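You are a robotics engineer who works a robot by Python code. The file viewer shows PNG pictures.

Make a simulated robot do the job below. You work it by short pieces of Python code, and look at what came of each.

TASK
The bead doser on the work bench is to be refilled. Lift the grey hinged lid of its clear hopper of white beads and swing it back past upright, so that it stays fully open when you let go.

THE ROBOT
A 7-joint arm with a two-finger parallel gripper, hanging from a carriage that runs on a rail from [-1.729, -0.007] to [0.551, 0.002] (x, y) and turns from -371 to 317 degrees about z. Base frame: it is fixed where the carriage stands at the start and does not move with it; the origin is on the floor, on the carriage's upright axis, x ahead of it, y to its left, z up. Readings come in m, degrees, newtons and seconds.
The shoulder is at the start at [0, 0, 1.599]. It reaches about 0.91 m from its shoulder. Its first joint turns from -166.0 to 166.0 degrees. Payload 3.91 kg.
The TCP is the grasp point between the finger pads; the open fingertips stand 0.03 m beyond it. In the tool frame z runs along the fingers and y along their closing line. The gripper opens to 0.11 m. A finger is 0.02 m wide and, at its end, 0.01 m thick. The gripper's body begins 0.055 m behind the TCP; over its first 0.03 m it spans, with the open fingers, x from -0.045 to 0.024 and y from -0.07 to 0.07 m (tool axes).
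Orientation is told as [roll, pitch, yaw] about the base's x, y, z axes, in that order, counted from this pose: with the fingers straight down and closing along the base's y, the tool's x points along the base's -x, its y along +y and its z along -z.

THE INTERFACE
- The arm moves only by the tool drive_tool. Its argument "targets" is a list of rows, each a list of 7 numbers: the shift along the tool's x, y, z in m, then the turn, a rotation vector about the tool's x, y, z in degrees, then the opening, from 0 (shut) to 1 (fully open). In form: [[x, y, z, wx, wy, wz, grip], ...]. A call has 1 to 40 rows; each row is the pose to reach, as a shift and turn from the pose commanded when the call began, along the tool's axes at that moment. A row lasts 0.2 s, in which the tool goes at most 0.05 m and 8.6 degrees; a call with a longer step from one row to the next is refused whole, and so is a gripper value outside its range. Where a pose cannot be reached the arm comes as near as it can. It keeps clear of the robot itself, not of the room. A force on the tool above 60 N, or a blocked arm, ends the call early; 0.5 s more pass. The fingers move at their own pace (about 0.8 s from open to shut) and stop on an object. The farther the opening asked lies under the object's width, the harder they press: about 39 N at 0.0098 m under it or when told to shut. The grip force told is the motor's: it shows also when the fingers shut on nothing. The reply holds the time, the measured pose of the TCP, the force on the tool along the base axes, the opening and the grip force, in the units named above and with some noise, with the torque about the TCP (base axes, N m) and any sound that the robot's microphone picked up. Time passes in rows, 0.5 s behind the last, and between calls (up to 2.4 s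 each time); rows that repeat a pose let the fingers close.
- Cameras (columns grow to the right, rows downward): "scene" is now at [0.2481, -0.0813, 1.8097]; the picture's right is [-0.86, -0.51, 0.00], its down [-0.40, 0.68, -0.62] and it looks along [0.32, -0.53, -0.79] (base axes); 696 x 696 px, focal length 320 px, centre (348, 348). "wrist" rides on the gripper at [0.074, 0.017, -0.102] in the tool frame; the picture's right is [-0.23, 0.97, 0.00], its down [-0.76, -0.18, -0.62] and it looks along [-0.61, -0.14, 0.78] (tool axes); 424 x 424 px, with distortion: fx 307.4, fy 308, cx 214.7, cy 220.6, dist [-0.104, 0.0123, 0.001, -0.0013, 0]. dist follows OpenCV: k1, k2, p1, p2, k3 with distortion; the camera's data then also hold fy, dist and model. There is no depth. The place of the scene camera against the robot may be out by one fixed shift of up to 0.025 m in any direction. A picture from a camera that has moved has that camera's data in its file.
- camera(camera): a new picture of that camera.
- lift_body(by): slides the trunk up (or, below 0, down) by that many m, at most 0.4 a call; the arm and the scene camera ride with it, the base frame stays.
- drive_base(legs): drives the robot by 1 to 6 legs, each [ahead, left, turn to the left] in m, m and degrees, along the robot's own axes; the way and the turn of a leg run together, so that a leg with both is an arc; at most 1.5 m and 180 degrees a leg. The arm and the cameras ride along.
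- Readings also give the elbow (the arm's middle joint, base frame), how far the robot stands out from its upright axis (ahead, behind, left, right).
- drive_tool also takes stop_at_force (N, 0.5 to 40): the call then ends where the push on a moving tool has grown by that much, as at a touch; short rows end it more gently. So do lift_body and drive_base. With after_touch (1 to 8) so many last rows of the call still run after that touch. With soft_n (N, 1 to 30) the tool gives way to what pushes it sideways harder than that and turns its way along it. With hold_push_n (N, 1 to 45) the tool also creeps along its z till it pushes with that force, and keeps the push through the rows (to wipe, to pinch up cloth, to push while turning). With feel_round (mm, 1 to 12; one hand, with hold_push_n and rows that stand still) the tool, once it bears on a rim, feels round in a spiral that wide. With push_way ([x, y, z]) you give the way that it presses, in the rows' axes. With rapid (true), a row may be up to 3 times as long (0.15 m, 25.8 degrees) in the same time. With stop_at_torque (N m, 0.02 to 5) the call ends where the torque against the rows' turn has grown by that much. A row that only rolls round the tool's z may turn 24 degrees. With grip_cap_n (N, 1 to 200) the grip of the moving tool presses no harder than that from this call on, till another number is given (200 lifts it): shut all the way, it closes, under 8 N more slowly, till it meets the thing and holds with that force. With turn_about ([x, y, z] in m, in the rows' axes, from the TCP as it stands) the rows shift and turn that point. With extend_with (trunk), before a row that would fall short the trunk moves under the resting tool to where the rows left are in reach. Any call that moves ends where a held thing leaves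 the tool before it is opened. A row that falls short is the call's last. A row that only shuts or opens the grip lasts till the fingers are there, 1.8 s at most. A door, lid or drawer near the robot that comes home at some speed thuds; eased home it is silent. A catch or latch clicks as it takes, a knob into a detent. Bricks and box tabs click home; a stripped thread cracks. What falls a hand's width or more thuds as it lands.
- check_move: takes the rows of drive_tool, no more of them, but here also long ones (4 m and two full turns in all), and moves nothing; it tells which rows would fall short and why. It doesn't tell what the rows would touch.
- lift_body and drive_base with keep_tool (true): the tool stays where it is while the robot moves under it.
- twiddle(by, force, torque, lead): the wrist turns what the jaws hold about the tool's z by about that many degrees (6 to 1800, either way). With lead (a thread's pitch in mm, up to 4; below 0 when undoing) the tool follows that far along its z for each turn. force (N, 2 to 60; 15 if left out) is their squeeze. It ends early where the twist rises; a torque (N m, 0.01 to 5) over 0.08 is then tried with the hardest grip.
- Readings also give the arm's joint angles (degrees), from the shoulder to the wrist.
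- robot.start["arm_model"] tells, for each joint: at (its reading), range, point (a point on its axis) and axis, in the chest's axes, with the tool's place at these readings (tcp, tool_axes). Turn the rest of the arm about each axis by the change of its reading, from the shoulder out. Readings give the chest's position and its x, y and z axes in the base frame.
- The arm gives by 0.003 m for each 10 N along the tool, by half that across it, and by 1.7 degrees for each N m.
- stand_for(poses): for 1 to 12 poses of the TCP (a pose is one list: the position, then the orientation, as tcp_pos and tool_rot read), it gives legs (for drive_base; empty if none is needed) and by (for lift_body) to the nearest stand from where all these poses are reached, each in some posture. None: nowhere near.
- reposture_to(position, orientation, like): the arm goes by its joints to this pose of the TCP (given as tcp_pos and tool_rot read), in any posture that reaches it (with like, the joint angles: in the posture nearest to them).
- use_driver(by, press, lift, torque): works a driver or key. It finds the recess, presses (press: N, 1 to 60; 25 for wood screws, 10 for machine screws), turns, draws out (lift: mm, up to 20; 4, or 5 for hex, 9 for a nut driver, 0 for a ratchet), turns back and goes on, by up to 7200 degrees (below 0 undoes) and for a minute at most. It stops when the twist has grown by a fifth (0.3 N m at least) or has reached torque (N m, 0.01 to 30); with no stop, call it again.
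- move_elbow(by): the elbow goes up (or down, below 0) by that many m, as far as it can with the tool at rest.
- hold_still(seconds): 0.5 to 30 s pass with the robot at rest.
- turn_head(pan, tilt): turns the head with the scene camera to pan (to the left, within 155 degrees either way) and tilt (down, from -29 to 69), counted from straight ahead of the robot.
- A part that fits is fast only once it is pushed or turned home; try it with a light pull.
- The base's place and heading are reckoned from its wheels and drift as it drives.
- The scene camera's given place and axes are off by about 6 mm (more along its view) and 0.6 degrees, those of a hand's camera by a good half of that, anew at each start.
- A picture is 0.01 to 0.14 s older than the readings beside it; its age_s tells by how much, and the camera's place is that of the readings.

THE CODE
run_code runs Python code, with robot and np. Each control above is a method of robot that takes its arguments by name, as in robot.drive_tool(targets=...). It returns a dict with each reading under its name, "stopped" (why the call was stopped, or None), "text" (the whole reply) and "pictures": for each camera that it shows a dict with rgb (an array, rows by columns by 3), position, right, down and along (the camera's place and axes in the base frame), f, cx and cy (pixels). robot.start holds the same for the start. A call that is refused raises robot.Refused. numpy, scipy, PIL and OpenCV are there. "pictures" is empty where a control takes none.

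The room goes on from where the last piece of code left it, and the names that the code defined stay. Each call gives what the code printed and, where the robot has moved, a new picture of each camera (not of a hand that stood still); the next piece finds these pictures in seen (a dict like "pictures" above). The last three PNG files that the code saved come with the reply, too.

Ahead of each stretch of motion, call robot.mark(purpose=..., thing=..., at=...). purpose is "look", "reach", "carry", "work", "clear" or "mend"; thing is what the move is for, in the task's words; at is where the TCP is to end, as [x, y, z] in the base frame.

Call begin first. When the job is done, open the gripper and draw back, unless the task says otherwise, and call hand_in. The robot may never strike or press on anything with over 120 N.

Request:
begin()

```text
The code runs in /workdir/runs/start0.
time_s: 0.0
tcp_pos: [0.0064, -0.6344, 1.3803]
tool_rot: [-0.1, 0.1, 0.0]
contact_force: [-0.1, 0.1, -1.0]
torque: [-0.01, 0.01, -0.02]
grip_width: 0.11
grasp_force: 0.0
joint angles: [119.7, 80.4, -76.3, 63.7, 75.2, -97.8, -58.2]
elbow: [-0.142, -0.3263, 1.5465]
trunk travel left (down, up): [-0.521, 0.059]
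robot x, y, heading: [-0.003, 0.0013, 0.2]
stands out: [0.326, 0.223, 0.097, 0.704]
chest position: [-0.0004, -0.0001, 1.5988]
chest axes: [[1.0, 0.0, 0.0], [0.0, 1.0, 0.0], [0.0, 0.0, 1.0]]
head pan, tilt: [-59.4, 51.7]
at 0 s; pictures: scene, wrist
```

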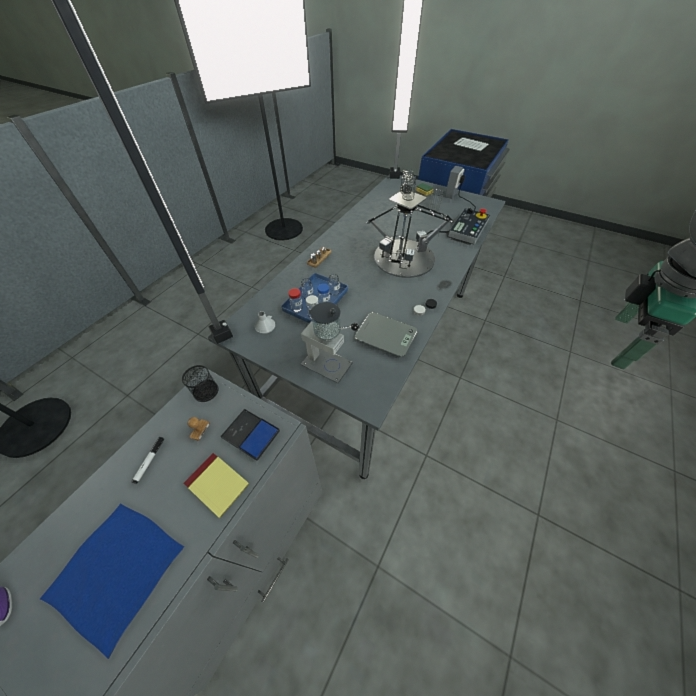

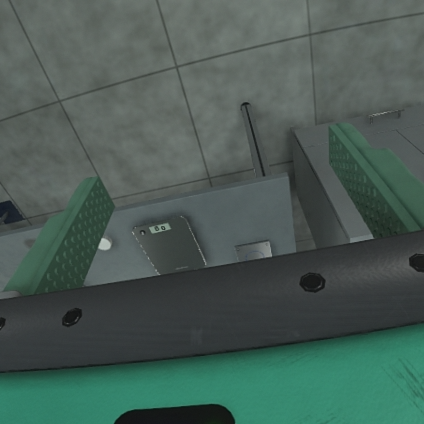

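```python
from PIL import Image
import json
s=robot.start
for k,v in s.items():
    if k!='pictures': print(k, v)
for n,p in s['pictures'].items():
    print(n,{k:v for k,v in p.items() if k!='rgb'})
def crop(p,box,scale,name):
    im=Image.fromarray(np.asarray(p['rgb']).astype('uint8')).crop(box)
    im=im.resize((int(im.width*scale),int(im.height*scale)),Image.BICUBIC); im.save(name)
crop(s['pictures']['scene'],(280,280,400,400),8,'a.png')
crop(s['pictures']['scene'],(200,120,530,450),3,'b.png')
```

```text
stopped None
text time_s: 0.0
tcp_pos: [0.0064, -0.6344, 1.3803]
tool_rot: [-0.1, 0.1, 0.0]
contact_force: [-0.1, 0.1, -1.0]
torque: [-0.01, 0.01, -0.02]
grip_width: 0.11
grasp_force: 0.0
joint angles: [119.7, 80.4, -76.3, 63.7, 75.2, -97.8, -58.2]
elbow: [-0.142, -0.3263, 1.5465]
trunk travel left (down, up): [-0.521, 0.059]
robot x, y, heading: [-0.003, 0.0013, 0.2]
stands out: [0.326, 0.223, 0.097, 0.704]
chest position: [-0.0004, -0.0001, 1.5988]
chest axes: [[1.0, 0.0, 0.0], [0.0, 1.0, 0.0], [0.0, 0.0, 1.0]]
head pan, tilt: [-59.4, 51.7]
time_s 0.0
tcp_pos [0.0064, -0.6344, 1.3803]
tool_rot [-0.1, 0.1, 0.0]
contact_force [-0.1, 0.1, -1.0]
torque [-0.01, 0.01, -0.02]
grip_width 0.11
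grasp_force 0.0
joint angles [119.7, 80.4, -76.3, 63.7, 75.2, -97.8, -58.2]
elbow [-0.142, -0.3263, 1.5465]
trunk travel left (down, up) [-0.521, 0.059]
robot x, y, heading [-0.003, 0.0013, 0.2]
stands out [0.326, 0.223, 0.097, 0.704]
chest position [-0.0004, -0.0001, 1.5988]
chest axes [[1.0, 0.0, 0.0], [0.0, 1.0, 0.0], [0.0, 0.0, 1.0]]
head pan, tilt [-59.4, 51.7]
arm_model {'at': [119.74, 80.39, -76.32, 63.72, 75.2, -97.77, -58.2], 'range': [[-164.0, 164.0], [-66.0, 124.0], [-147.0, 147.0], [2.0, 147.0], [-164.0, 164.0], [-115.0, 115.0], [-172.0, 172.0]], 'point': [[0.0, 0.0, 0.1028], [0.0, 0.0, 0.0], [-0.0522, -0.0913, -0.0178], [-0.143, -0.3238, -0.0506], [-0.1156, -0.4368, -0.0452], [0.0067, -0.634, -0.0136], [0.0067, -0.634, -0.0836]], 'axis': [[0.0, 0.0, -1.0], [-0.8683, 0.4961, 0.0], [-0.4891, -0.8561, -0.167], [-0.2858, -0.0236, 0.958], [0.5223, -0.842, 0.1351], [-0.8498, -0.5272, 0.0001], [-0.0002, 0.0001, -1.0]], 'slides': [False, False, False, False, False, False, False], 'tcp': [0.0067, -0.634, -0.2186], 'tool_axes': [[-1.0, -0.0002, 0.0002], [-0.0002, 1.0, 0.0001], [-0.0002, 0.0001, -1.0]]}
scene {'position': array([ 0.2481, -0.0813,  1.8097]), 'right': array([-0.8608, -0.5089,  0.    ]), 'down': array([-0.3995,  0.6757, -0.6195]), 'along': array([ 0.3153, -0.5333, -0.785 ]), 'f': 319.8, 'cx': 348.0, 'cy': 348.0, 'age_s': 0.023}
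wrist {'position': array([-0.0674, -0.6171,  1.4827]), 'right': array([2.279e-01, 9.737e-01, 8.000e-04]), 'down': array([ 0.7613, -0.1788,  0.6232]), 'along': array([ 0.6069, -0.1414, -0.7821]), 'f': 307.4, 'cx': 214.7, 'cy': 220.6, 'fy': 308.0, 'dist': array([-0.104 ,  0.0123,  0.001 , -0.0013,  0.    ]), 'model': 'radial', 'age_s': 0.028}
at 0 s; pictures: a.png, b.png
```

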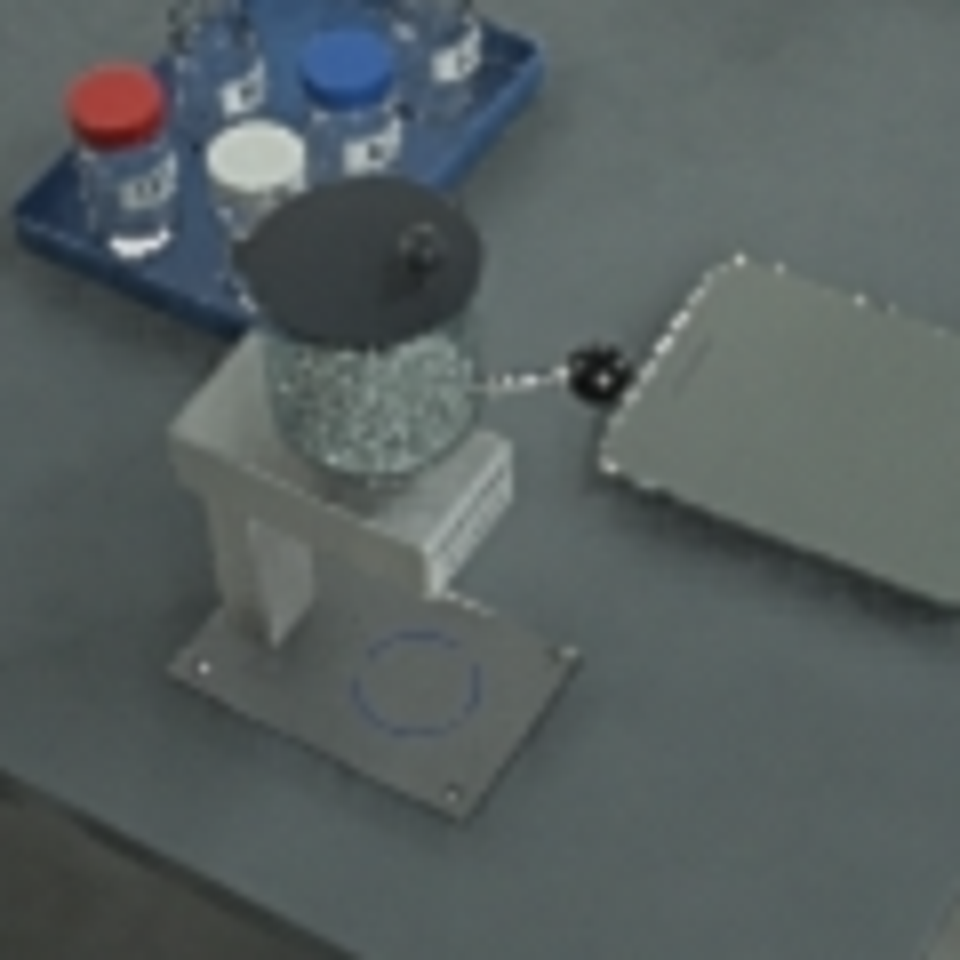

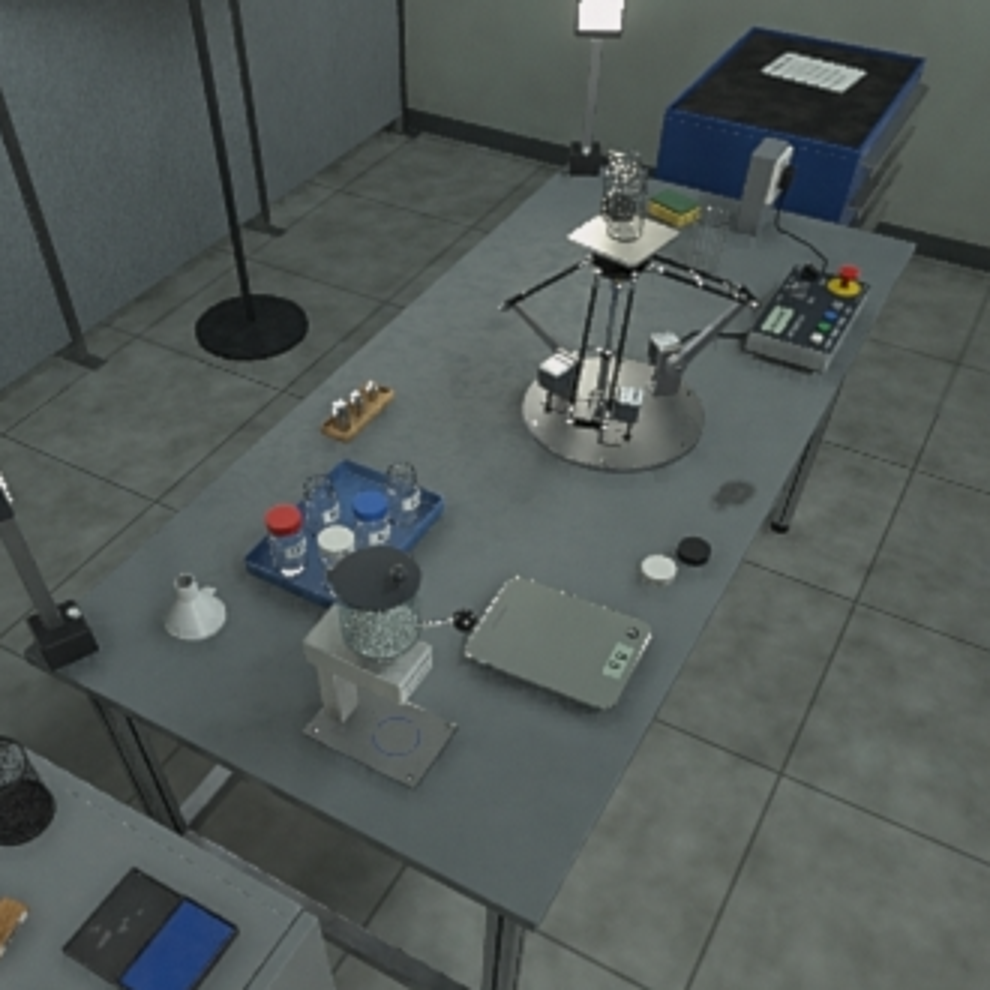

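```python
import cv2
def ray(p,uv):
    f=p['f']; fy=p.get('fy',f)
    K=np.array([[f,0,p['cx']],[0,fy,p['cy']],[0,0,1.]])
    d=np.array(p['dist'],float) if p.get('dist') is not None else np.zeros(5)
    x,y=cv2.undistortPoints(np.array([[uv]],float),K,d)[0,0]
    v=np.array(p['right'])*x+np.array(p['down'])*y+np.array(p['along'])
    return np.array(p['position'],float), v/np.linalg.norm(v)
def proj(p,X):
    X=np.atleast_2d(X)-np.array(p['position'])
    c=np.stack([X@np.array(p['right']),X@np.array(p['down']),X@np.array(p['along'])],1)
    f=p['f']; fy=p.get('fy',f)
    K=np.array([[f,0,p['cx']],[0,fy,p['cy']],[0,0,1.]])
    d=np.array(p['dist'],float) if p.get('dist') is not None else np.zeros(5)
    return cv2.projectPoints(c,np.zeros(3),np.zeros(3),K,d)[0][:,0]
def tri(*obs):
    A=np.zeros((3,3));b=np.zeros(3);rs=[]
    for p,uv in obs:
        o,v=ray(p,uv); M=np.eye(3)-np.outer(v,v);A+=M;b+=M@o;rs.append((o,M))
    X=np.linalg.solve(A,b)
    return X.round(4),[round(float(np.linalg.norm(M@(X-o))),4) for o,M in rs]
def onz(p,uv,z):
    o,v=ray(p,uv); return (o+v*(z-o[2])/v[2]).round(4)
S0=s['pictures']['scene'];W0=s['pictures']['wrist']
crop(W0,(90,90,330,290),4,'a.png')
print('corner',tri((S0,(379,428)),(W0,(288,174))))
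print('foot',tri((S0,(365,477)),(W0,(245,104))))
print('plate',tri((S0,(338,382.5)),(W0,(270,241))),tri((S0,(352.7,362)),(W0,(235,246))))
print('cap',tri((S0,(419.5,309.5)),(W0,(104,244))))
```

```text
corner (array([ 0.3837, -0.5268,  0.7759]), [0.0123, 0.0123])
foot (array([ 0.4331, -0.5844, -0.0176]), [0.0079, 0.0079])
plate (array([ 0.5972, -0.6027,  0.7911]), [0.0112, 0.0112]) (array([ 0.5982, -0.7131,  0.7867]), [0.0124, 0.0124])
cap (array([ 0.486 , -1.1051,  0.7972]), [0.0108, 0.0108])
at 0 s; pictures: a.png
```

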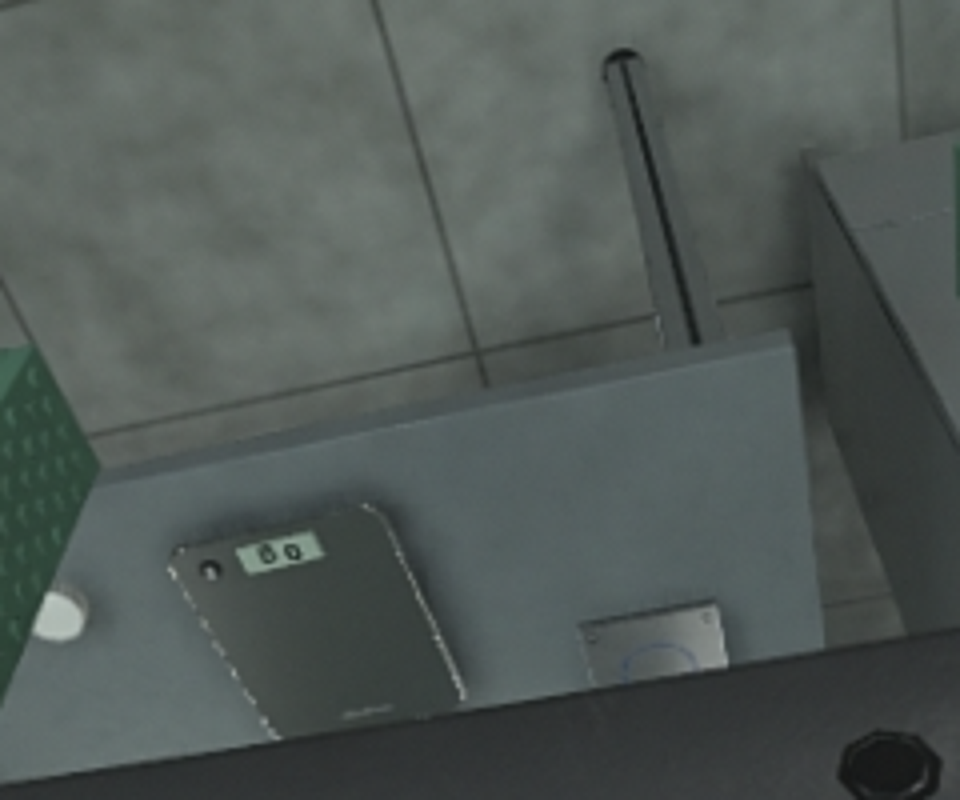

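```python
for uv in [(338,382.5),(352.7,362),(301,363.5),(332,365.7)]:
    print(onz(S0,uv,0.785))
def ony(p,uv,y):
    o,v=ray(p,uv); return (o+v*(y-o[1])/v[1]).round(4)
for n,uv in [('lid',(325.3,312.7)),('knob',(332.5,310.3)),('hinge',(310,312)),('ball',(355,327))]:
    print(n,[ony(S0,uv,y) for y in (-0.65,-0.665,-0.68)])
def avg(cam,n=8):
    ps=[robot.camera(camera=cam)['pictures'][cam] for i in range(n)]
    p=dict(ps[-1]); p['rgb']=np.mean([q['rgb'] for q in ps],0); return p
S1=avg('scene',6)
def crop(p,box,scale,name,gam=1.0):
    a=255*(np.asarray(p['rgb'],float)/255)**gam
    im=Image.fromarray(a.astype('uint8')).crop(box)
    im=im.resize((int(im.width*scale),int(im.height*scale)),Image.LANCZOS); im.save(name)
crop(S1,(295,290,365,360),14,'a.png',0.7)
```

```text
[ 0.6079 -0.616   0.785 ]
[ 0.6079 -0.7263  0.785 ]
[ 0.7792 -0.6166  0.785 ]
[ 0.6687 -0.6697  0.785 ]
lid [array([ 0.6663, -0.65  ,  1.0969]), array([ 0.6774, -0.665 ,  1.0781]), array([ 0.6884, -0.68  ,  1.0593])]
knob [array([ 0.6388, -0.65  ,  1.1214]), array([ 0.6491, -0.665 ,  1.1033]), array([ 0.6594, -0.68  ,  1.0851])]
hinge [array([ 0.7273, -0.65  ,  1.0686]), array([ 0.74  , -0.665 ,  1.0491]), array([ 0.7526, -0.68  ,  1.0295])]
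ball [array([ 0.5598, -0.65  ,  1.0908]), array([ 0.568 , -0.665 ,  1.0718]), array([ 0.5762, -0.68  ,  1.0529])]
at 0 s; pictures: a.png
```

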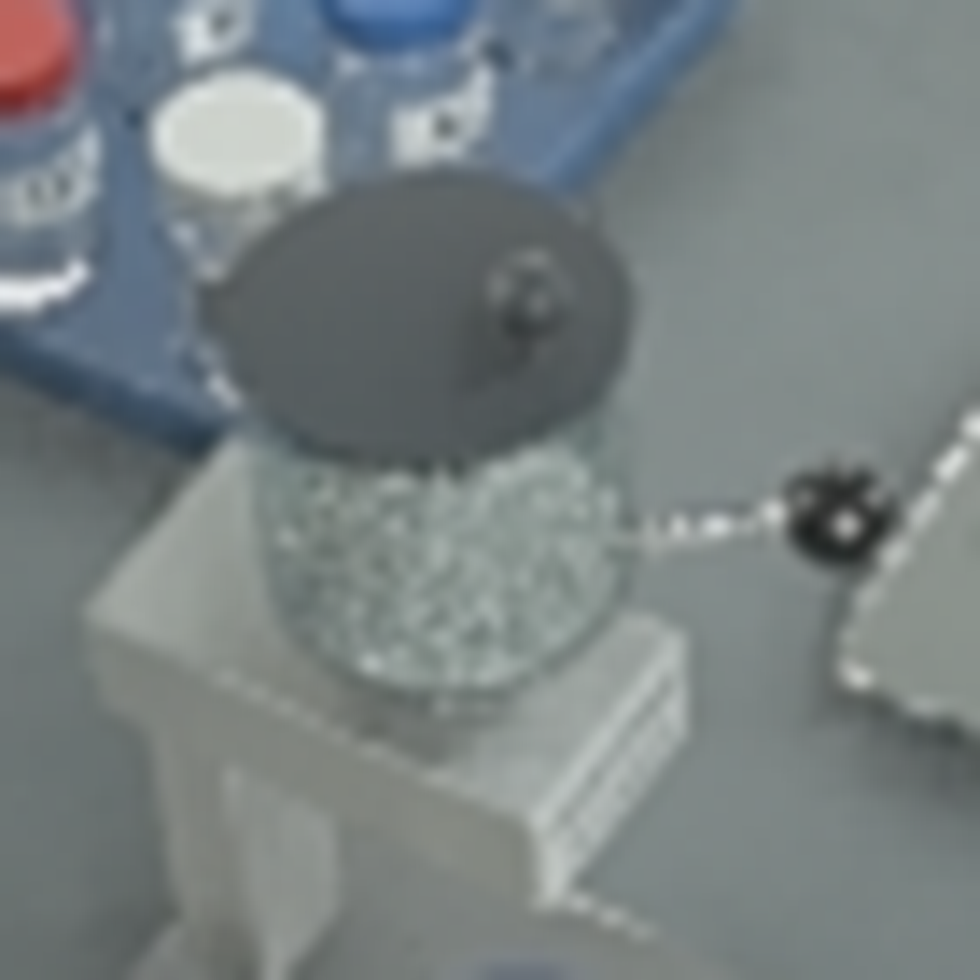

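```python
from scipy.spatial.transform import Rotation as Rot, Slerp
R0=np.diag([-1.,1,-1])
def R_of(rpy): return Rot.from_euler('xyz',rpy,degrees=True).as_matrix()@R0
def rpy_of(R): return Rot.from_matrix(R@R0.T).as_euler('xyz',degrees=True)
def Rg(a):
    a=np.radians(a); z=np.array([0,-np.cos(a),-np.sin(a)]); x=np.array([0,np.sin(a),-np.cos(a)]); return np.stack([x,np.cross(z,x),z],1)
def Ry(t): return Rot.from_euler('y',t,degrees=True).as_matrix()
H=np.array([0.728,-0.665,1.07]);K=np.array([0.648,-0.665,1.09])
for a in (25,35,45,55):
    R=Rg(a);P=K-0.02*R[:,2]
    poses=[list(H+Ry(t)@(P-H))+list(rpy_of(Ry(t)@R)) for t in (0,30,60,90,120)]
    print(a,robot.stand_for(poses=[[float(x) for x in q] for q in poses])['text'])
print('cabinet corner',tri((S0,(306,427)),(W0,(291,128))))
print('lamp clamp',onz(S0,(222,338),0.785), 'pole',[ (ray(S0,uv)[0]+ray(S0,uv)[1]*(1.12-0.248)/ray(S0,uv)[1][0]).round(3) for uv in [(200,290),(130,150),(62,10)]])
```

```text
25 legs: [[0.5481, 0.0021, 0.0]]
by: -0.4
35 legs: [[0.5481, 0.0021, 0.0]]
by: -0.4
45 legs: [[0.5481, 0.0021, 0.0]]
by: -0.4
55 legs: None
by: None
cabinet corner (array([ 0.5582, -0.4667,  0.4572]), [0.1585, 0.1585])
lamp clamp [ 1.1407 -0.555   0.785 ] pole [array([ 1.12 , -0.548,  1.064]), array([ 1.12 , -0.54 ,  1.505]), array([ 1.12 , -0.54 ,  1.734])]
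at 0 s; pictures: scene, wrist
```

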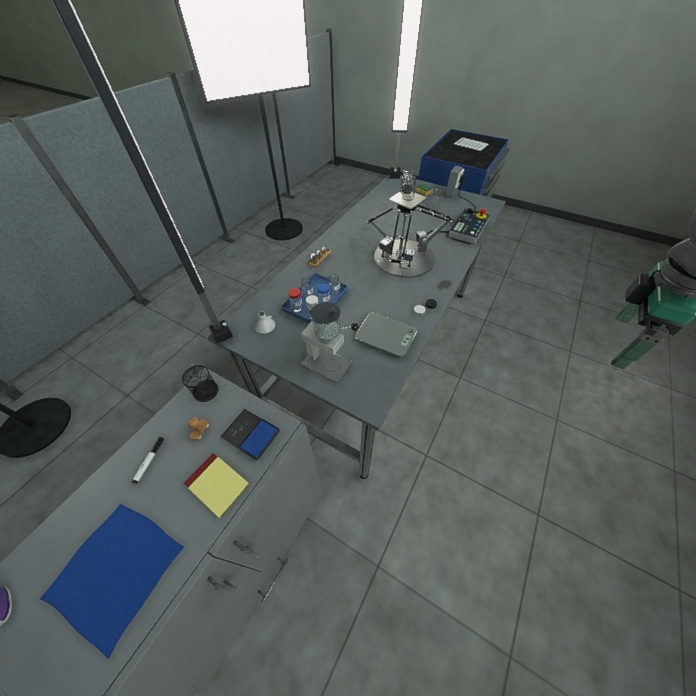

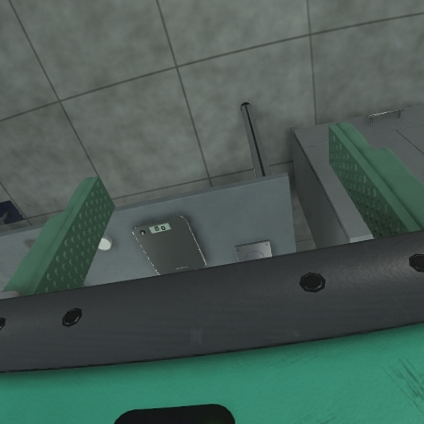

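```python
from scipy.optimize import least_squares
am=s['arm_model']; AT=np.array(am['at']);RG=np.array(am['range']);PT=np.array(am['point']);AX=np.array(am['axis']);AX/=np.linalg.norm(AX,axis=1)[:,None]
def fk(q):
    R=np.eye(3);t=np.zeros(3);pts=[]
    for i in range(7):
        pts.append(R@PT[i]+t)
        Ri=Rot.from_rotvec(AX[i]*np.radians(q[i]-AT[i])).as_matrix()
        t=t+R@(PT[i]-Ri@PT[i]);R=R@Ri
    return R@np.array(am['tcp'])+t,R@np.array(am['tool_axes']).T,np.array(pts)
def ik(P,R,q0,chest):
    def f(q):
        p,r,_=fk(q)
        return np.r_[(p+chest-P)*1000,Rot.from_matrix(r@R.T).as_rotvec(degrees=True)*3,(q-q0)*0.03]
    o=least_squares(f,np.clip(q0,RG[:,0]+.01,RG[:,1]-.01),bounds=(RG[:,0],RG[:,1]))
    return o.x,np.linalg.norm(o.fun[:6])
b=onz(S0,(320,487),0);print(b,onz(W0,(293,163),0),ony(S0,(306,427),b[1]))
np.set_printoptions(suppress=True,linewidth=150)
for dz in (-0.2,-0.3):
  for a in (25,35):
    chest=np.array([0.548,0,1.599+dz]);R=Rg(a);P=K-0.022*R[:,2]
    P0=np.array(am['tcp'])+chest;q=AT.copy();sl=Slerp([0,1],Rot.from_matrix([R0,R]))
    for u in np.linspace(0,1,12): q,e=ik(P0+(P-P0)*u,sl(u).as_matrix(),q,chest)
    print(dz,a)
    for t in range(0,121,10):
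        q,e=ik(H+Ry(t)@(P-H),Ry(t)@R,q,chest)
        if t%30==0: print(t,q.round(0),round(e,2),(fk(q)[2][3]+chest).round(2))
```

```text
[ 0.6206 -0.4161  0.    ] [ 0.7919 -0.3807  0.    ] [ 0.6166 -0.4161  0.7613]
-0.2 25
0 [126.  32. -66.  98. -11. -57.  43.] 0.0 [ 0.46 -0.18  1.1 ]
30 [118.  41. -72.  96. -21. -74.  32.] 0.0 [ 0.47 -0.23  1.14]
60 [108.  50. -78.  88. -28. -86.  19.] 0.0 [ 0.5  -0.27  1.18]
90 [ 98.  56. -86.  75. -34. -92.   5.] 0.0 [ 0.54 -0.3   1.2 ]
120 [ 89.  59. -96.  60. -38. -93.  -8.] 0.0 [ 0.59 -0.3   1.21]
-0.2 35
0 [126.  41. -70.  97.   3. -67.  45.] 0.0 [ 0.44 -0.22  1.14]
30 [115.  52. -76.  93.  -7. -86.  37.] 0.0 [ 0.46 -0.27  1.19]
60 [103.  61. -84.  81. -13. -98.  27.] 0.0 [ 0.51 -0.31  1.23]
90 [  90.   65.  -94.   64.  -18. -102.   14.] 0.0 [ 0.59 -0.32  1.25]
120 [  77.   64. -104.   41.  -23.  -99.    2.] 0.01 [ 0.66 -0.3   1.23]
-0.3 25
0 [125.  43. -66. 106.  -1. -70.  44.] 0.0 [ 0.43 -0.23  1.05]
30 [118.  55. -72. 102.  -8. -85.  32.] 0.0 [ 0.44 -0.28  1.1 ]
60 [109.  65. -81.  95. -13. -95.  19.] 0.0 [ 0.48 -0.32  1.15]
90 [ 101.   72.  -92.   85.  -18. -100.    4.] 0.0 [ 0.52 -0.34  1.18]
120 [  94.   75. -105.   75.  -21. -101.  -11.] 0.0 [ 0.56 -0.34  1.2 ]
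-0.3 35
0 [124.  52. -68. 103.  12. -78.  47.] 0.0 [ 0.41 -0.26  1.09]
30 [115.  65. -75.  98.   6. -94.  38.] 0.0 [ 0.44 -0.31  1.16]
60 [ 104.   74.  -86.   88.    0. -104.   26.] 0.0 [ 0.5  -0.34  1.2 ]
90 [  93.   79.  -99.   75.   -4. -108.   12.] 0.0 [ 0.57 -0.35  1.23]
120 [  84.   79. -114.   62.   -9. -108.   -2.] 0.0 [ 0.62 -0.34  1.22]
at 0 s; pictures: none, as the robot has not moved
```

```python
robot.mark(purpose="reach",thing="grey hinged lid of the bead doser's hopper",at=[0.55,-0.634,1.38])
r=robot.drive_base(legs=[[0.545,0,0]]);print(r['text'])
```

```text
time_s: 3.2
tcp_pos: [0.5496, -0.6311, 1.38]
tool_rot: [0.0, 0.0, -0.3]
contact_force: [0.1, -0.8, -1.2]
torque: [0.02, -0.01, 0.06]
grip_width: 0.11
grasp_force: 0.0
joint angles: [119.7, 80.4, -76.3, 63.7, 75.2, -97.8, -58.2]
elbow: [0.4023, -0.3179, 1.5477]
trunk travel left (down, up): [-0.521, 0.059]
robot x, y, heading: [0.5427, 0.0043, -0.1]
stands out: [0.326, 0.223, 0.097, 0.704]
chest position: [0.5462, 0.0021, 1.599]
chest axes: [[1.0, -0.0045, 0.0], [0.0045, 1.0, 0.0], [0.0, 0.0, 1.0]]
head pan, tilt: [-59.4, 51.7]
at 3 s; pictures: scene, wrist
```

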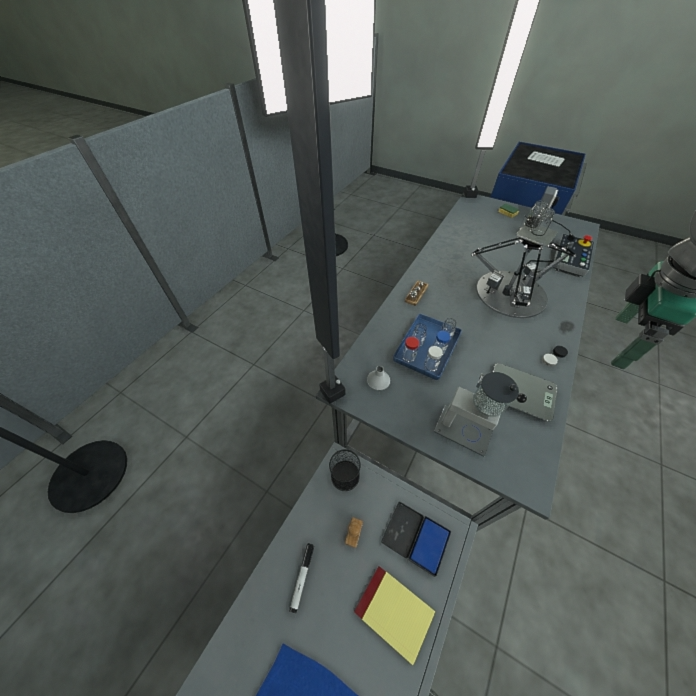

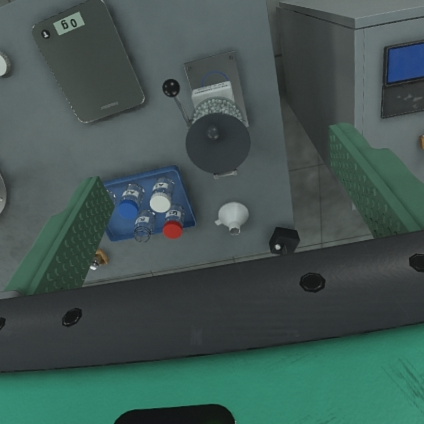

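```python
S2=avg('scene',6);W2=avg('wrist',6)
crop(S2,(460,355,540,435),12,'a.png',0.7)
crop(W2,(160,75,270,185),9,'b.png',0.7)
print({k:v for k,v in W2.items() if k!='rgb'})
```

```text
{'position': array([ 0.4756, -0.6142,  1.4813]), 'right': array([ 0.2305,  0.973 , -0.0019]), 'down': array([ 0.762 , -0.1794,  0.6222]), 'along': array([ 0.6051, -0.1449, -0.7828]), 'f': 307.4, 'cx': 214.7, 'cy': 220.6, 'fy': 308.0, 'dist': array([-0.104 ,  0.0123,  0.001 , -0.0013,  0.    ]), 'model': 'radial', 'age_s': 0.027}
at 3 s; pictures: a.png, b.png
```

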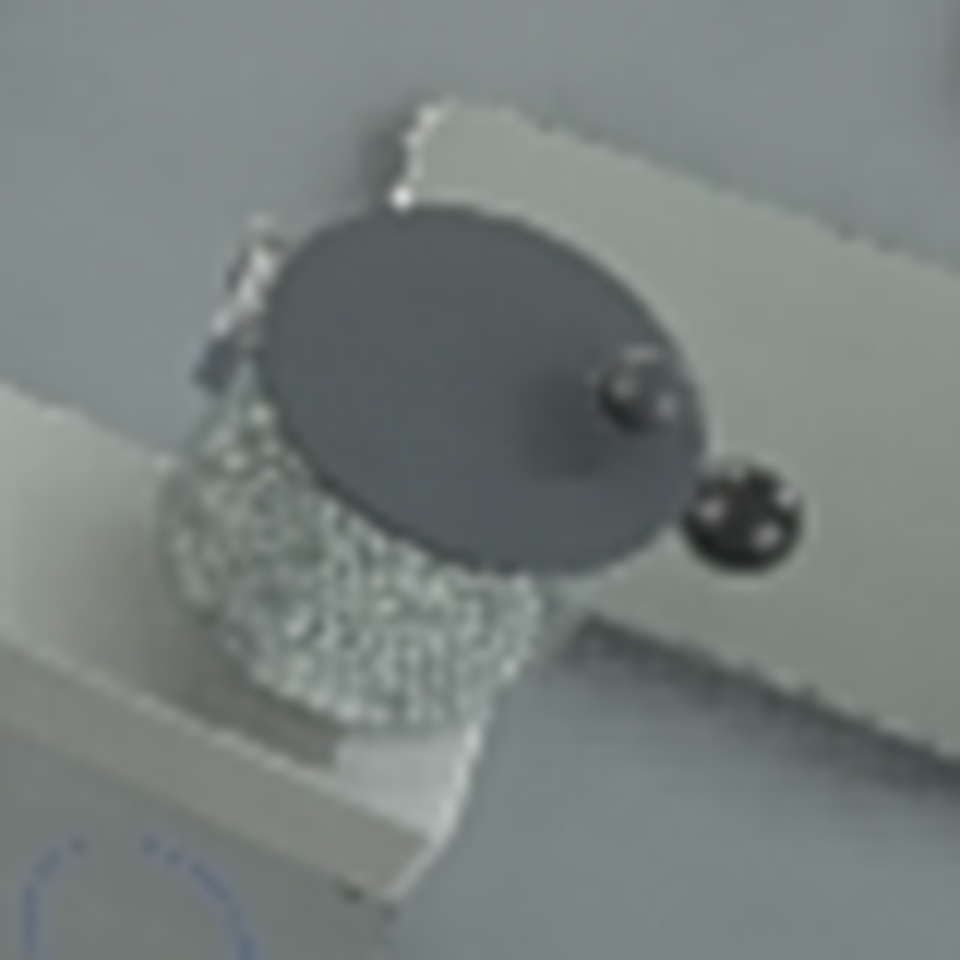

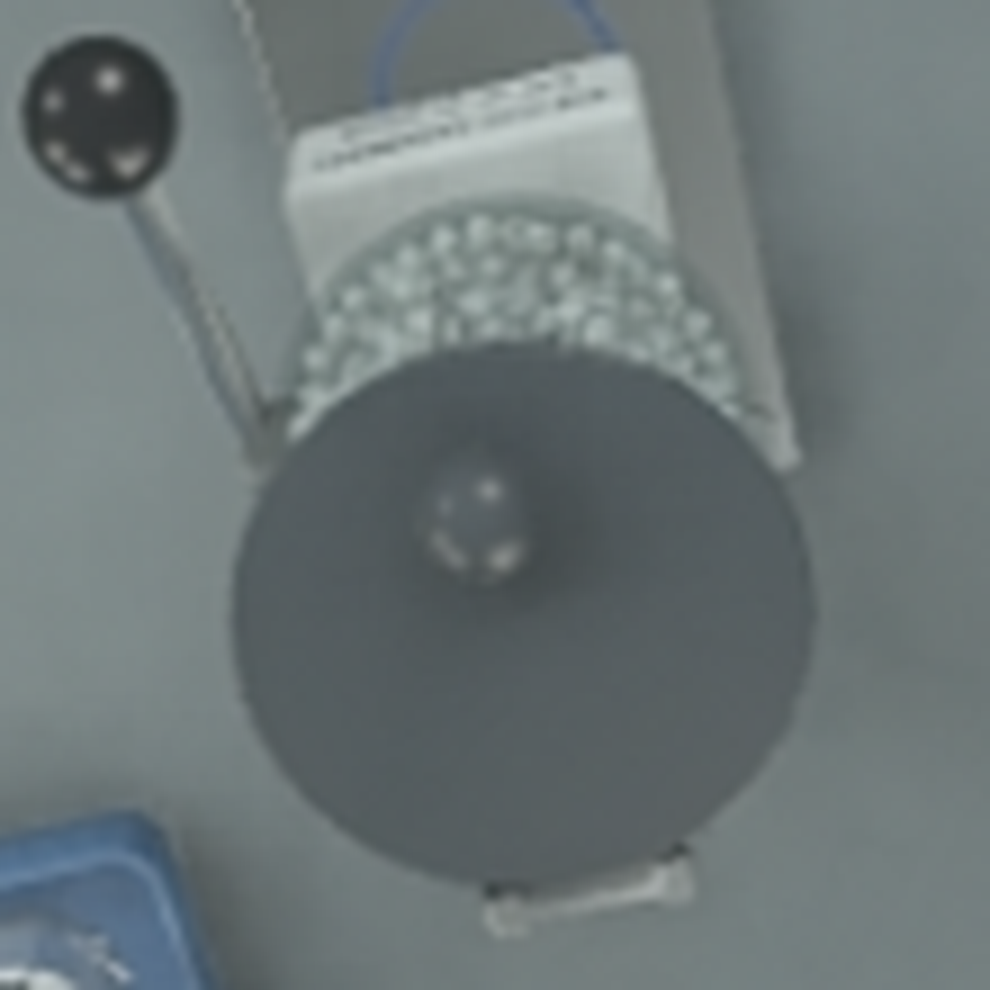

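```python
c=lambda b,sc:(lambda u,v:(b[0]+u/sc,b[1]+v/sc))
s1=c((295,290),14);s2=c((460,355),12);w2=c((160,75),9)
print('knob',tri((S1,s1(530,295)),(S2,s2(638,388)),(W2,w2(478,523))),tri((S1,s1(530,295)),(S2,s2(638,388))))
print('lever',tri((S1,s1(838,518)),(S2,s2(743,518)),(W2,w2(100,117))),tri((S1,s1(838,518)),(S2,s2(743,518))))
print('lid',tri((S1,s1(428,318)),(S2,s2(485,388)),(W2,w2(525,615))),tri((S1,s1(428,318)),(S2,s2(485,388))))
print('h+',tri((S2,s2(212,372)),(W2,w2(680,855))),'h-',tri((S2,s2(275,245)),(W2,w2(495,893))))
```

```text
knob (array([ 0.6389, -0.6575,  1.1055]), [0.0055, 0.0073, 0.0124]) (array([ 0.645 , -0.6612,  1.106 ]), [0.0005, 0.0005])
lever (array([ 0.5901, -0.71  ,  1.0131]), [0.0035, 0.0072, 0.0104]) (array([ 0.5954, -0.7151,  1.0105]), [0.0014, 0.0014])
lid (array([ 0.664 , -0.6557,  1.0865]), [0.0066, 0.0074, 0.0135]) (array([ 0.6703, -0.6575,  1.0895]), [0.0009, 0.0009])
h+ (array([ 0.7151, -0.6425,  1.0664]), [0.0084, 0.0084]) h- (array([ 0.7124, -0.6753,  1.074 ]), [0.0101, 0.0101])
at 3 s; pictures: none, as the robot has not moved
```

```python
robot.mark(purpose="reach",thing="grey hinged lid of the bead doser's hopper",at=[0.55,-0.631,1.19])
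r=robot.lift_body(by=-0.19);print(r['text'])
S3=avg('scene',6);W3=avg('wrist',6)
print({k:v for k,v in W3.items() if k!='rgb'})
print(proj(S3,[0.664,-0.656,1.087]),proj(W3,[0.664,-0.656,1.087]))
```

```text
time_s: 6.2
tcp_pos: [0.5498, -0.6317, 1.1914]
tool_rot: [0.0, 0.0, -0.2]
contact_force: [0.5, 0.1, -0.6]
torque: [0.0, -0.02, 0.0]
grip_width: 0.11
grasp_force: 0.0
joint angles: [119.8, 80.7, -76.6, 63.8, 75.6, -97.7, -58.1]
elbow: [0.4009, -0.3231, 1.3604]
trunk travel left (down, up): [-0.331, 0.249]
robot x, y, heading: [0.5431, 0.0043, -0.1]
stands out: [0.326, 0.223, 0.097, 0.704]
chest position: [0.5442, 0.0027, 1.4082]
chest axes: [[1.0, -0.0045, 0.0], [0.0045, 1.0, 0.0001], [0.0, -0.0001, 1.0]]
head pan, tilt: [-59.4, 51.7]
{'position': array([ 0.476 , -0.6144,  1.2936]), 'right': array([ 0.2306,  0.9731, -0.0005]), 'down': array([ 0.7607, -0.1799,  0.6236]), 'along': array([ 0.6067, -0.1441, -0.7818]), 'f': 307.4, 'cx': 214.7, 'cy': 220.6, 'fy': 308.0, 'dist': array([-0.104 ,  0.0123,  0.001 , -0.0013,  0.    ]), 'model': 'radial', 'age_s': 0.041}
[[536.07415736 343.61774803]] [[217.94398587 244.28246553]]
at 6 s; pictures: scene, wrist
```

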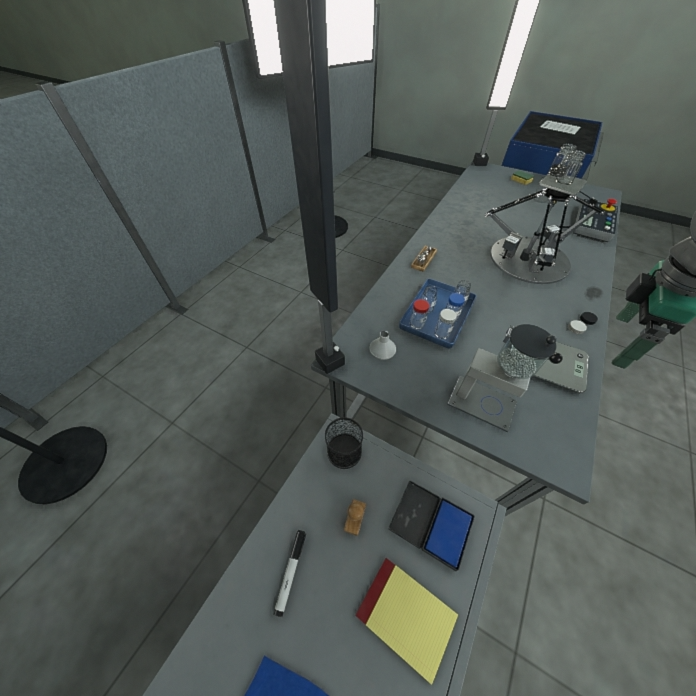

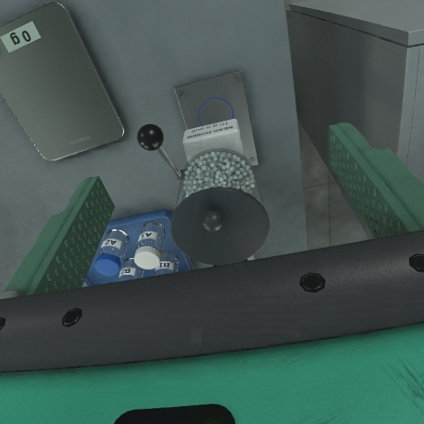

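```python
crop(S3,(490,305,570,385),12,'a.png',0.7)
crop(W3,(130,115,290,275),6,'b.png',0.7)
def cropn(p,box,scale,name,lo,hi):
    a=np.clip((np.asarray(p['rgb'],float)-lo)/(hi-lo),0,1)*255
    im=Image.fromarray(a.astype('uint8')).crop(box)
    im.resize((int(im.width*scale),int(im.height*scale)),Image.LANCZOS).save(name)
cropn(W3,(165,175,275,275),9,'c.png',20,110)
```

```text
at 6 s; pictures: a.png, b.png, c.png
```

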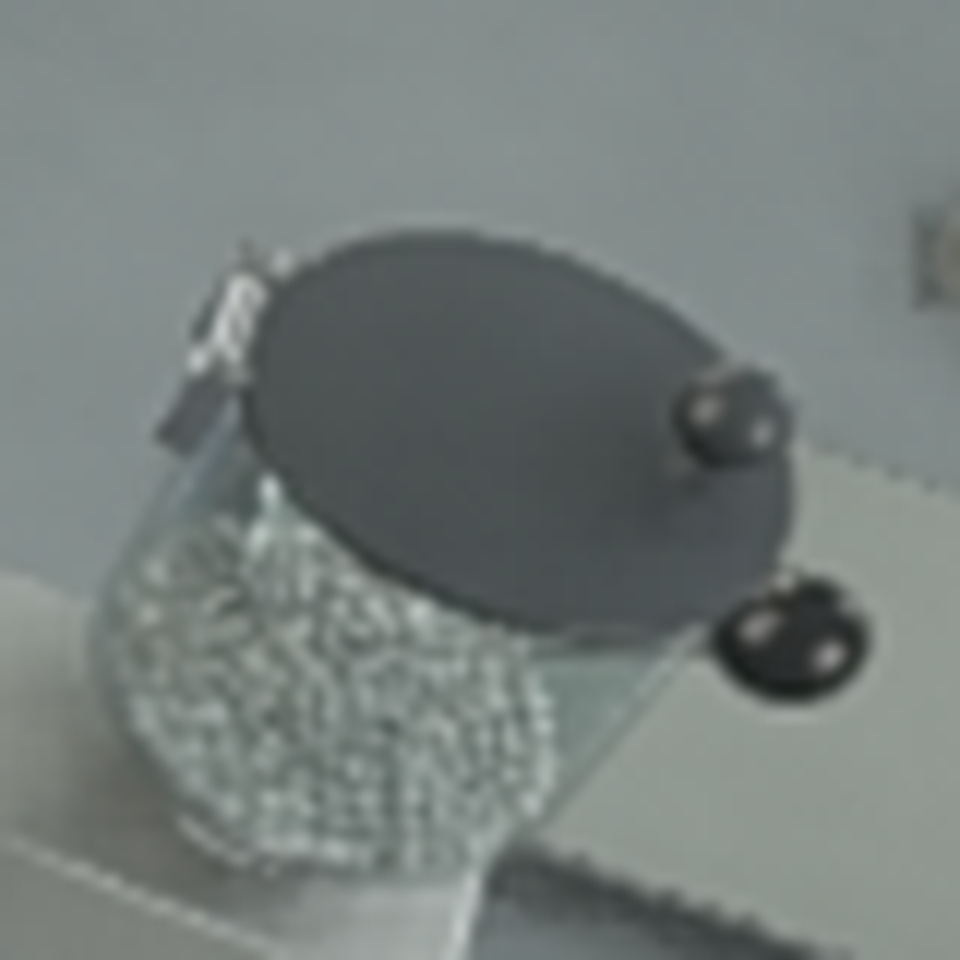

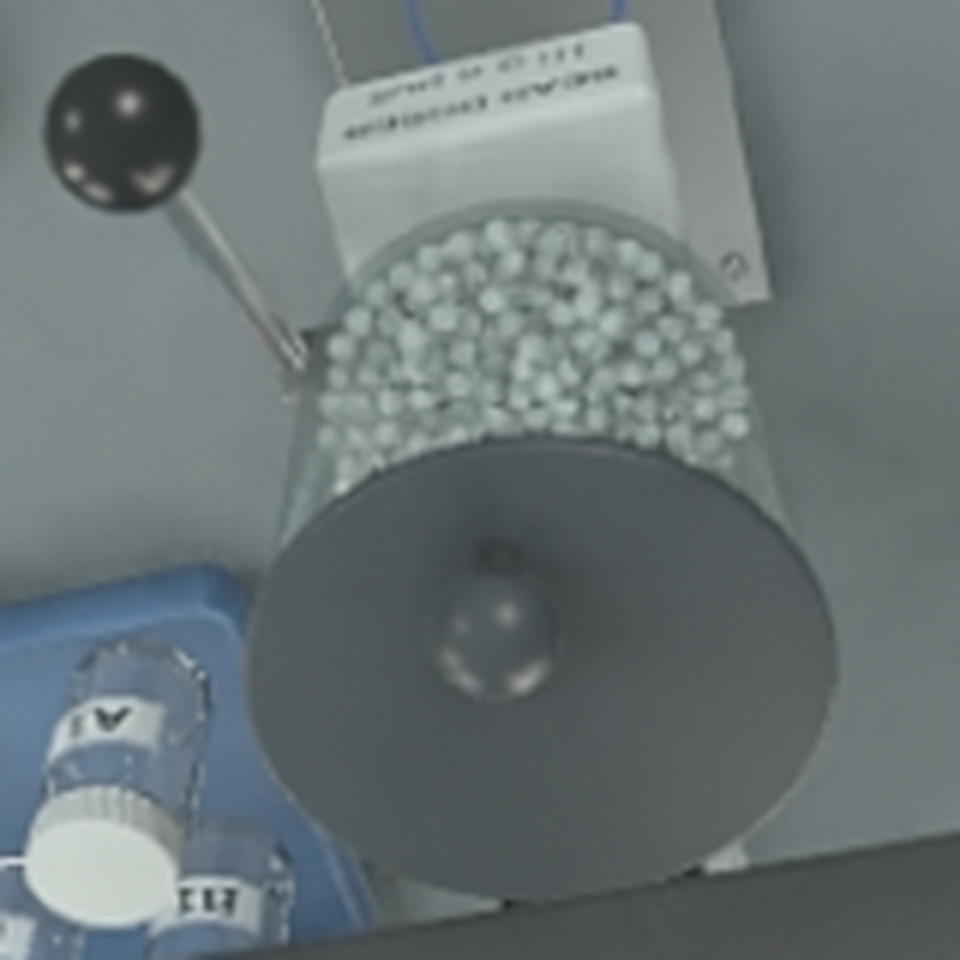

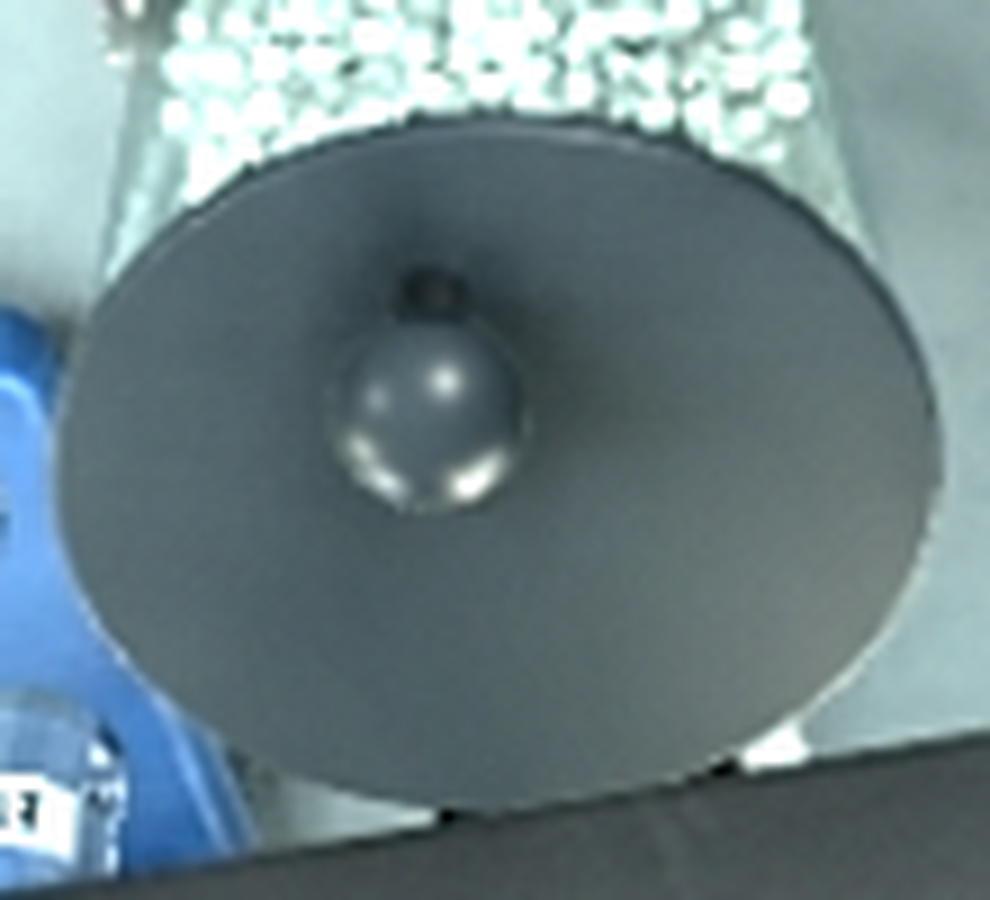

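```python
w3=c((165,175),9);w3b=c((130,115),6);s3=c((490,305),12)
print('knob',tri((W3,w3(430,415)),(W2,w2(478,523))), tri((S1,s1(530,295)),(S2,s2(638,388)),(S3,s3(733,415))))
print('lever',tri((W3,w3b(122,133)),(W2,w2(100,117))), tri((S1,s1(838,518)),(S2,s2(743,518)),(S3,s3(790,640))))
rim=[(W3,w3(*u)) for u in [(55,470),(943,460),(500,125),(505,810),(155,690),(850,680),(240,755),(90,310),(890,300),(250,185),(740,175)]]+[(W2,w2(*u)) for u in [(232,620),(818,610),(525,345),(530,885),(320,825),(740,805),(310,425),(735,425)]]
def fitc(rim,x0):
    def f(x): return [np.linalg.norm(onz_(p,uv,x[2])[:2]-x[:2])-x[3] for p,uv in rim]
    o=least_squares(f,x0);return o.x.round(4),np.abs(o.fun).max()
def onz_(p,uv,z):
    o,v=ray(p,uv); return (o+v*(z-o[2])/v[2])
L,e=fitc(rim,[0.66,-0.65,1.07,0.046]);print(L,e)
print('stem foot',onz(W3,w3(432,290),L[2]))
for z in (L[2],L[2]-0.004): print([onz(W2,w2(*u),z) for u in [(495,893),(680,855),(510,915),(675,880)]])
print('plate',[onz(W3,uv,0.77) for uv in [(174,87),(241,70),(258,165)]])
Kk=tri((W3,w3(430,415)),(W2,w2(478,523)))[0]
print('knob dia',200/9/307.4*np.linalg.norm(Kk-W3['position']))
```

```text
knob (array([ 0.6311, -0.6534,  1.0938]), [0.0005, 0.0005]) (array([ 0.6446, -0.6605,  1.1072]), [0.0008, 0.0007, 0.0006])
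lever (array([ 0.584 , -0.7083,  0.9977]), [0.0006, 0.0006]) (array([ 0.5958, -0.7158,  1.0098]), [0.0015, 0.0013, 0.0007])
[ 0.6577 -0.6526  1.076   0.0463] 0.0016504652733858802
stem foot [ 0.63   -0.6525  1.076 ]
[array([ 0.7022, -0.6682,  1.076 ]), array([ 0.7022, -0.6366,  1.076 ]), array([ 0.7069, -0.6667,  1.076 ]), array([ 0.7067, -0.6384,  1.076 ])]
[array([ 0.7045, -0.6687,  1.072 ]), array([ 0.7044, -0.6368,  1.072 ]), array([ 0.7092, -0.6672,  1.072 ]), array([ 0.7089, -0.6386,  1.072 ])]
plate [array([ 0.5937, -0.7112,  0.77  ]), array([ 0.5928, -0.5989,  0.77  ]), array([ 0.7691, -0.5989,  0.77  ])]
knob dia 0.018500969744422422
at 6 s; pictures: none, as the robot has not moved
```

```python
K=np.array([0.631,-0.653,1.094]);RG_=Rg(30)
cmdP=np.array(r['tcp_pos']);cmdR=R_of(r['tool_rot'])
rr=[robot.camera(camera='wrist') for i in range(5)]
print(rr[0].keys())
if 'tcp_pos' in rr[0]:
    cmdP=np.mean([x['tcp_pos'] for x in rr],0);cmdR=R_of(np.mean([x['tool_rot'] for x in rr],0))
def rows_of(path):
    return [[float(v) for v in np.r_[cmdR.T@(P-cmdP),Rot.from_matrix(cmdR.T@R).as_rotvec(degrees=True),g]] for P,R,g in path]
def go(path,**kw):
    global cmdP,cmdR
    r=robot.drive_tool(targets=rows_of(path),**kw);print(r['text'])
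    if r['stopped']: cmdP=np.array(r['tcp_pos']);cmdR=R_of(r['tool_rot'])
    else: cmdP,cmdR=path[-1][0].copy(),path[-1][1].copy()
    return r
def handpts(P,R,g):
    w=g*0.055;pts=[]
    for z in np.linspace(-0.055,0.03,12):
        for x in (-0.01,0,0.01):
            for y in (w,w+0.012,-w,-w-0.012): pts.append((x,y,z))
    for x in (-0.045,0,0.024):
        for y in np.linspace(-0.07,0.07,8): pts.append((x,y,-0.055))
    for d in [(0.02,0,0.02),(0.02,0.03,0.02),(0.02,-0.03,0.02)]: pts.append(np.array([0.074,0.017,-0.102])+d)
    return P+np.array(pts)@R.T
def clear(P,R,g):
    X=handpts(P,R,g);dk=np.linalg.norm(X-K,axis=1).min()-0.009
    dr=np.maximum(np.linalg.norm(X[:,:2]-L[:2],axis=1)-L[3],0);dz=np.maximum(X[:,2]-L[2],0)
    return round(dk,3),round(np.hypot(dr,dz).min(),3)
Ppre=K-RG_[:,2]*0.068
sl=Slerp([0,1],Rot.from_matrix([cmdR,RG_]));C=Ppre-RG_[:,2]*0.045
N=19;path=[]
for i in range(1,N+1):
    u=i/N;u=u*u*(3-2*u)
    path.append(((1-u)**2*cmdP+2*u*(1-u)*C+u*u*Ppre,sl(u).as_matrix(),1-0.58*u))
print([tuple(map(float,clear(*p))) for p in path])
print(robot.check_move(targets=rows_of(path))['text'])
H=np.array([0.707,-0.653,1.074]);Pg=K-RG_[:,2]*0.021
full=path+[(Pg,RG_,0.4)]+[(H+Ry(t)@(Pg-H),Ry(t)@RG_,0.2) for t in range(8,137,8)]
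print(robot.check_move(targets=rows_of(full))['text'])
```

```text
dict_keys(['stopped', 'text', 'taken', 'pictures'])
[(0.094, 0.102), (0.091, 0.1), (0.086, 0.096), (0.08, 0.092), (0.075, 0.088), (0.069, 0.08), (0.064, 0.073), (0.059, 0.066), (0.056, 0.061), (0.053, 0.055), (0.051, 0.048), (0.049, 0.042), (0.047, 0.037), (0.044, 0.033), (0.042, 0.03), (0.04, 0.028), (0.037, 0.028), (0.036, 0.028), (0.035, 0.028)]
every row is in reach
every row is in reach
at 6 s; pictures: scene, wrist
```

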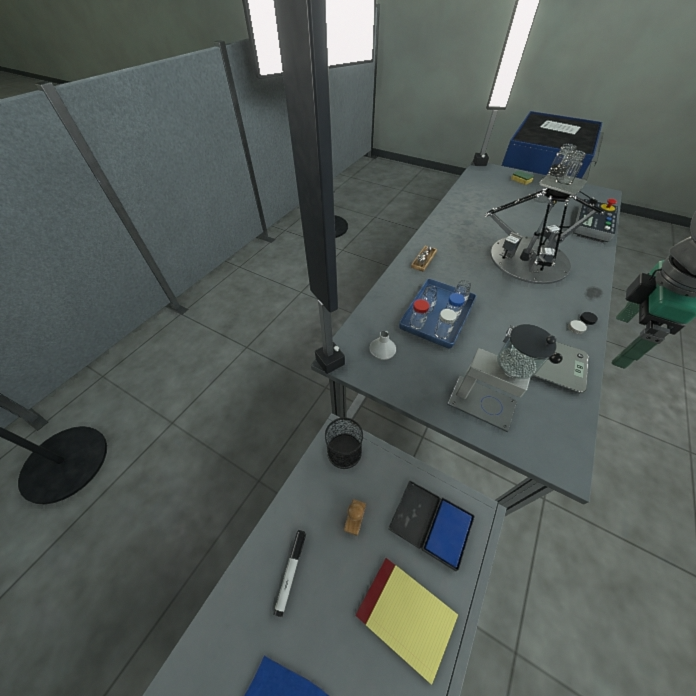

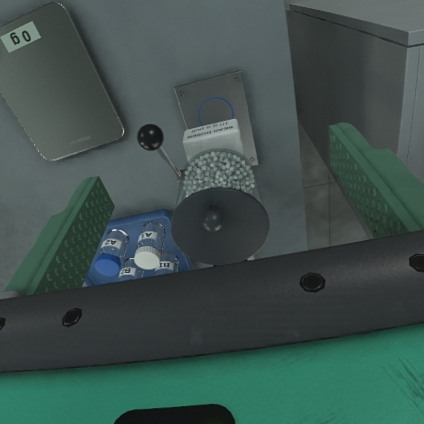

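```python
robot.mark(purpose="reach",thing="knob of the grey hinged lid",at=[float(x) for x in Ppre])
r=go(path)
W4=avg('wrist',6)
print(Ppre,rpy_of(RG_),proj(W4,[K,H]))
crop(W4,(0,0,424,424),2.4,'a.png',0.7)
```

```text
time_s: 10.4
tcp_pos: [0.6299, -0.5943, 1.1277]
tool_rot: [-0.1, -59.9, -89.9]
contact_force: [-0.3, -0.3, -0.3]
torque: [-0.01, 0.0, 0.0]
grip_width: 0.0478
grasp_force: 0.1
joint angles: [136.8, 34.3, -77.1, 109.8, -3.6, -68.3, 43.4]
elbow: [0.4171, -0.1642, 1.1172]
joints allow a turn about the tool's z of: [150.0, -310.0]
trunk travel left (down, up): [-0.331, 0.249]
robot x, y, heading: [0.5431, 0.0043, -0.1]
stands out: [0.326, 0.204, 0.1, 0.627]
chest position: [0.5458, 0.0025, 1.4094]
chest axes: [[1.0, -0.0045, -0.0001], [0.0045, 1.0, 0.0], [0.0001, 0.0, 1.0]]
head pan, tilt: [-59.4, 51.7]
[ 0.631      -0.59411027  1.128     ] [  0. -60. -90.] [[216.43595612 143.19258099]
 [340.32008767  81.8942296 ]]
at 10 s; pictures: scene, wrist, a.png
```

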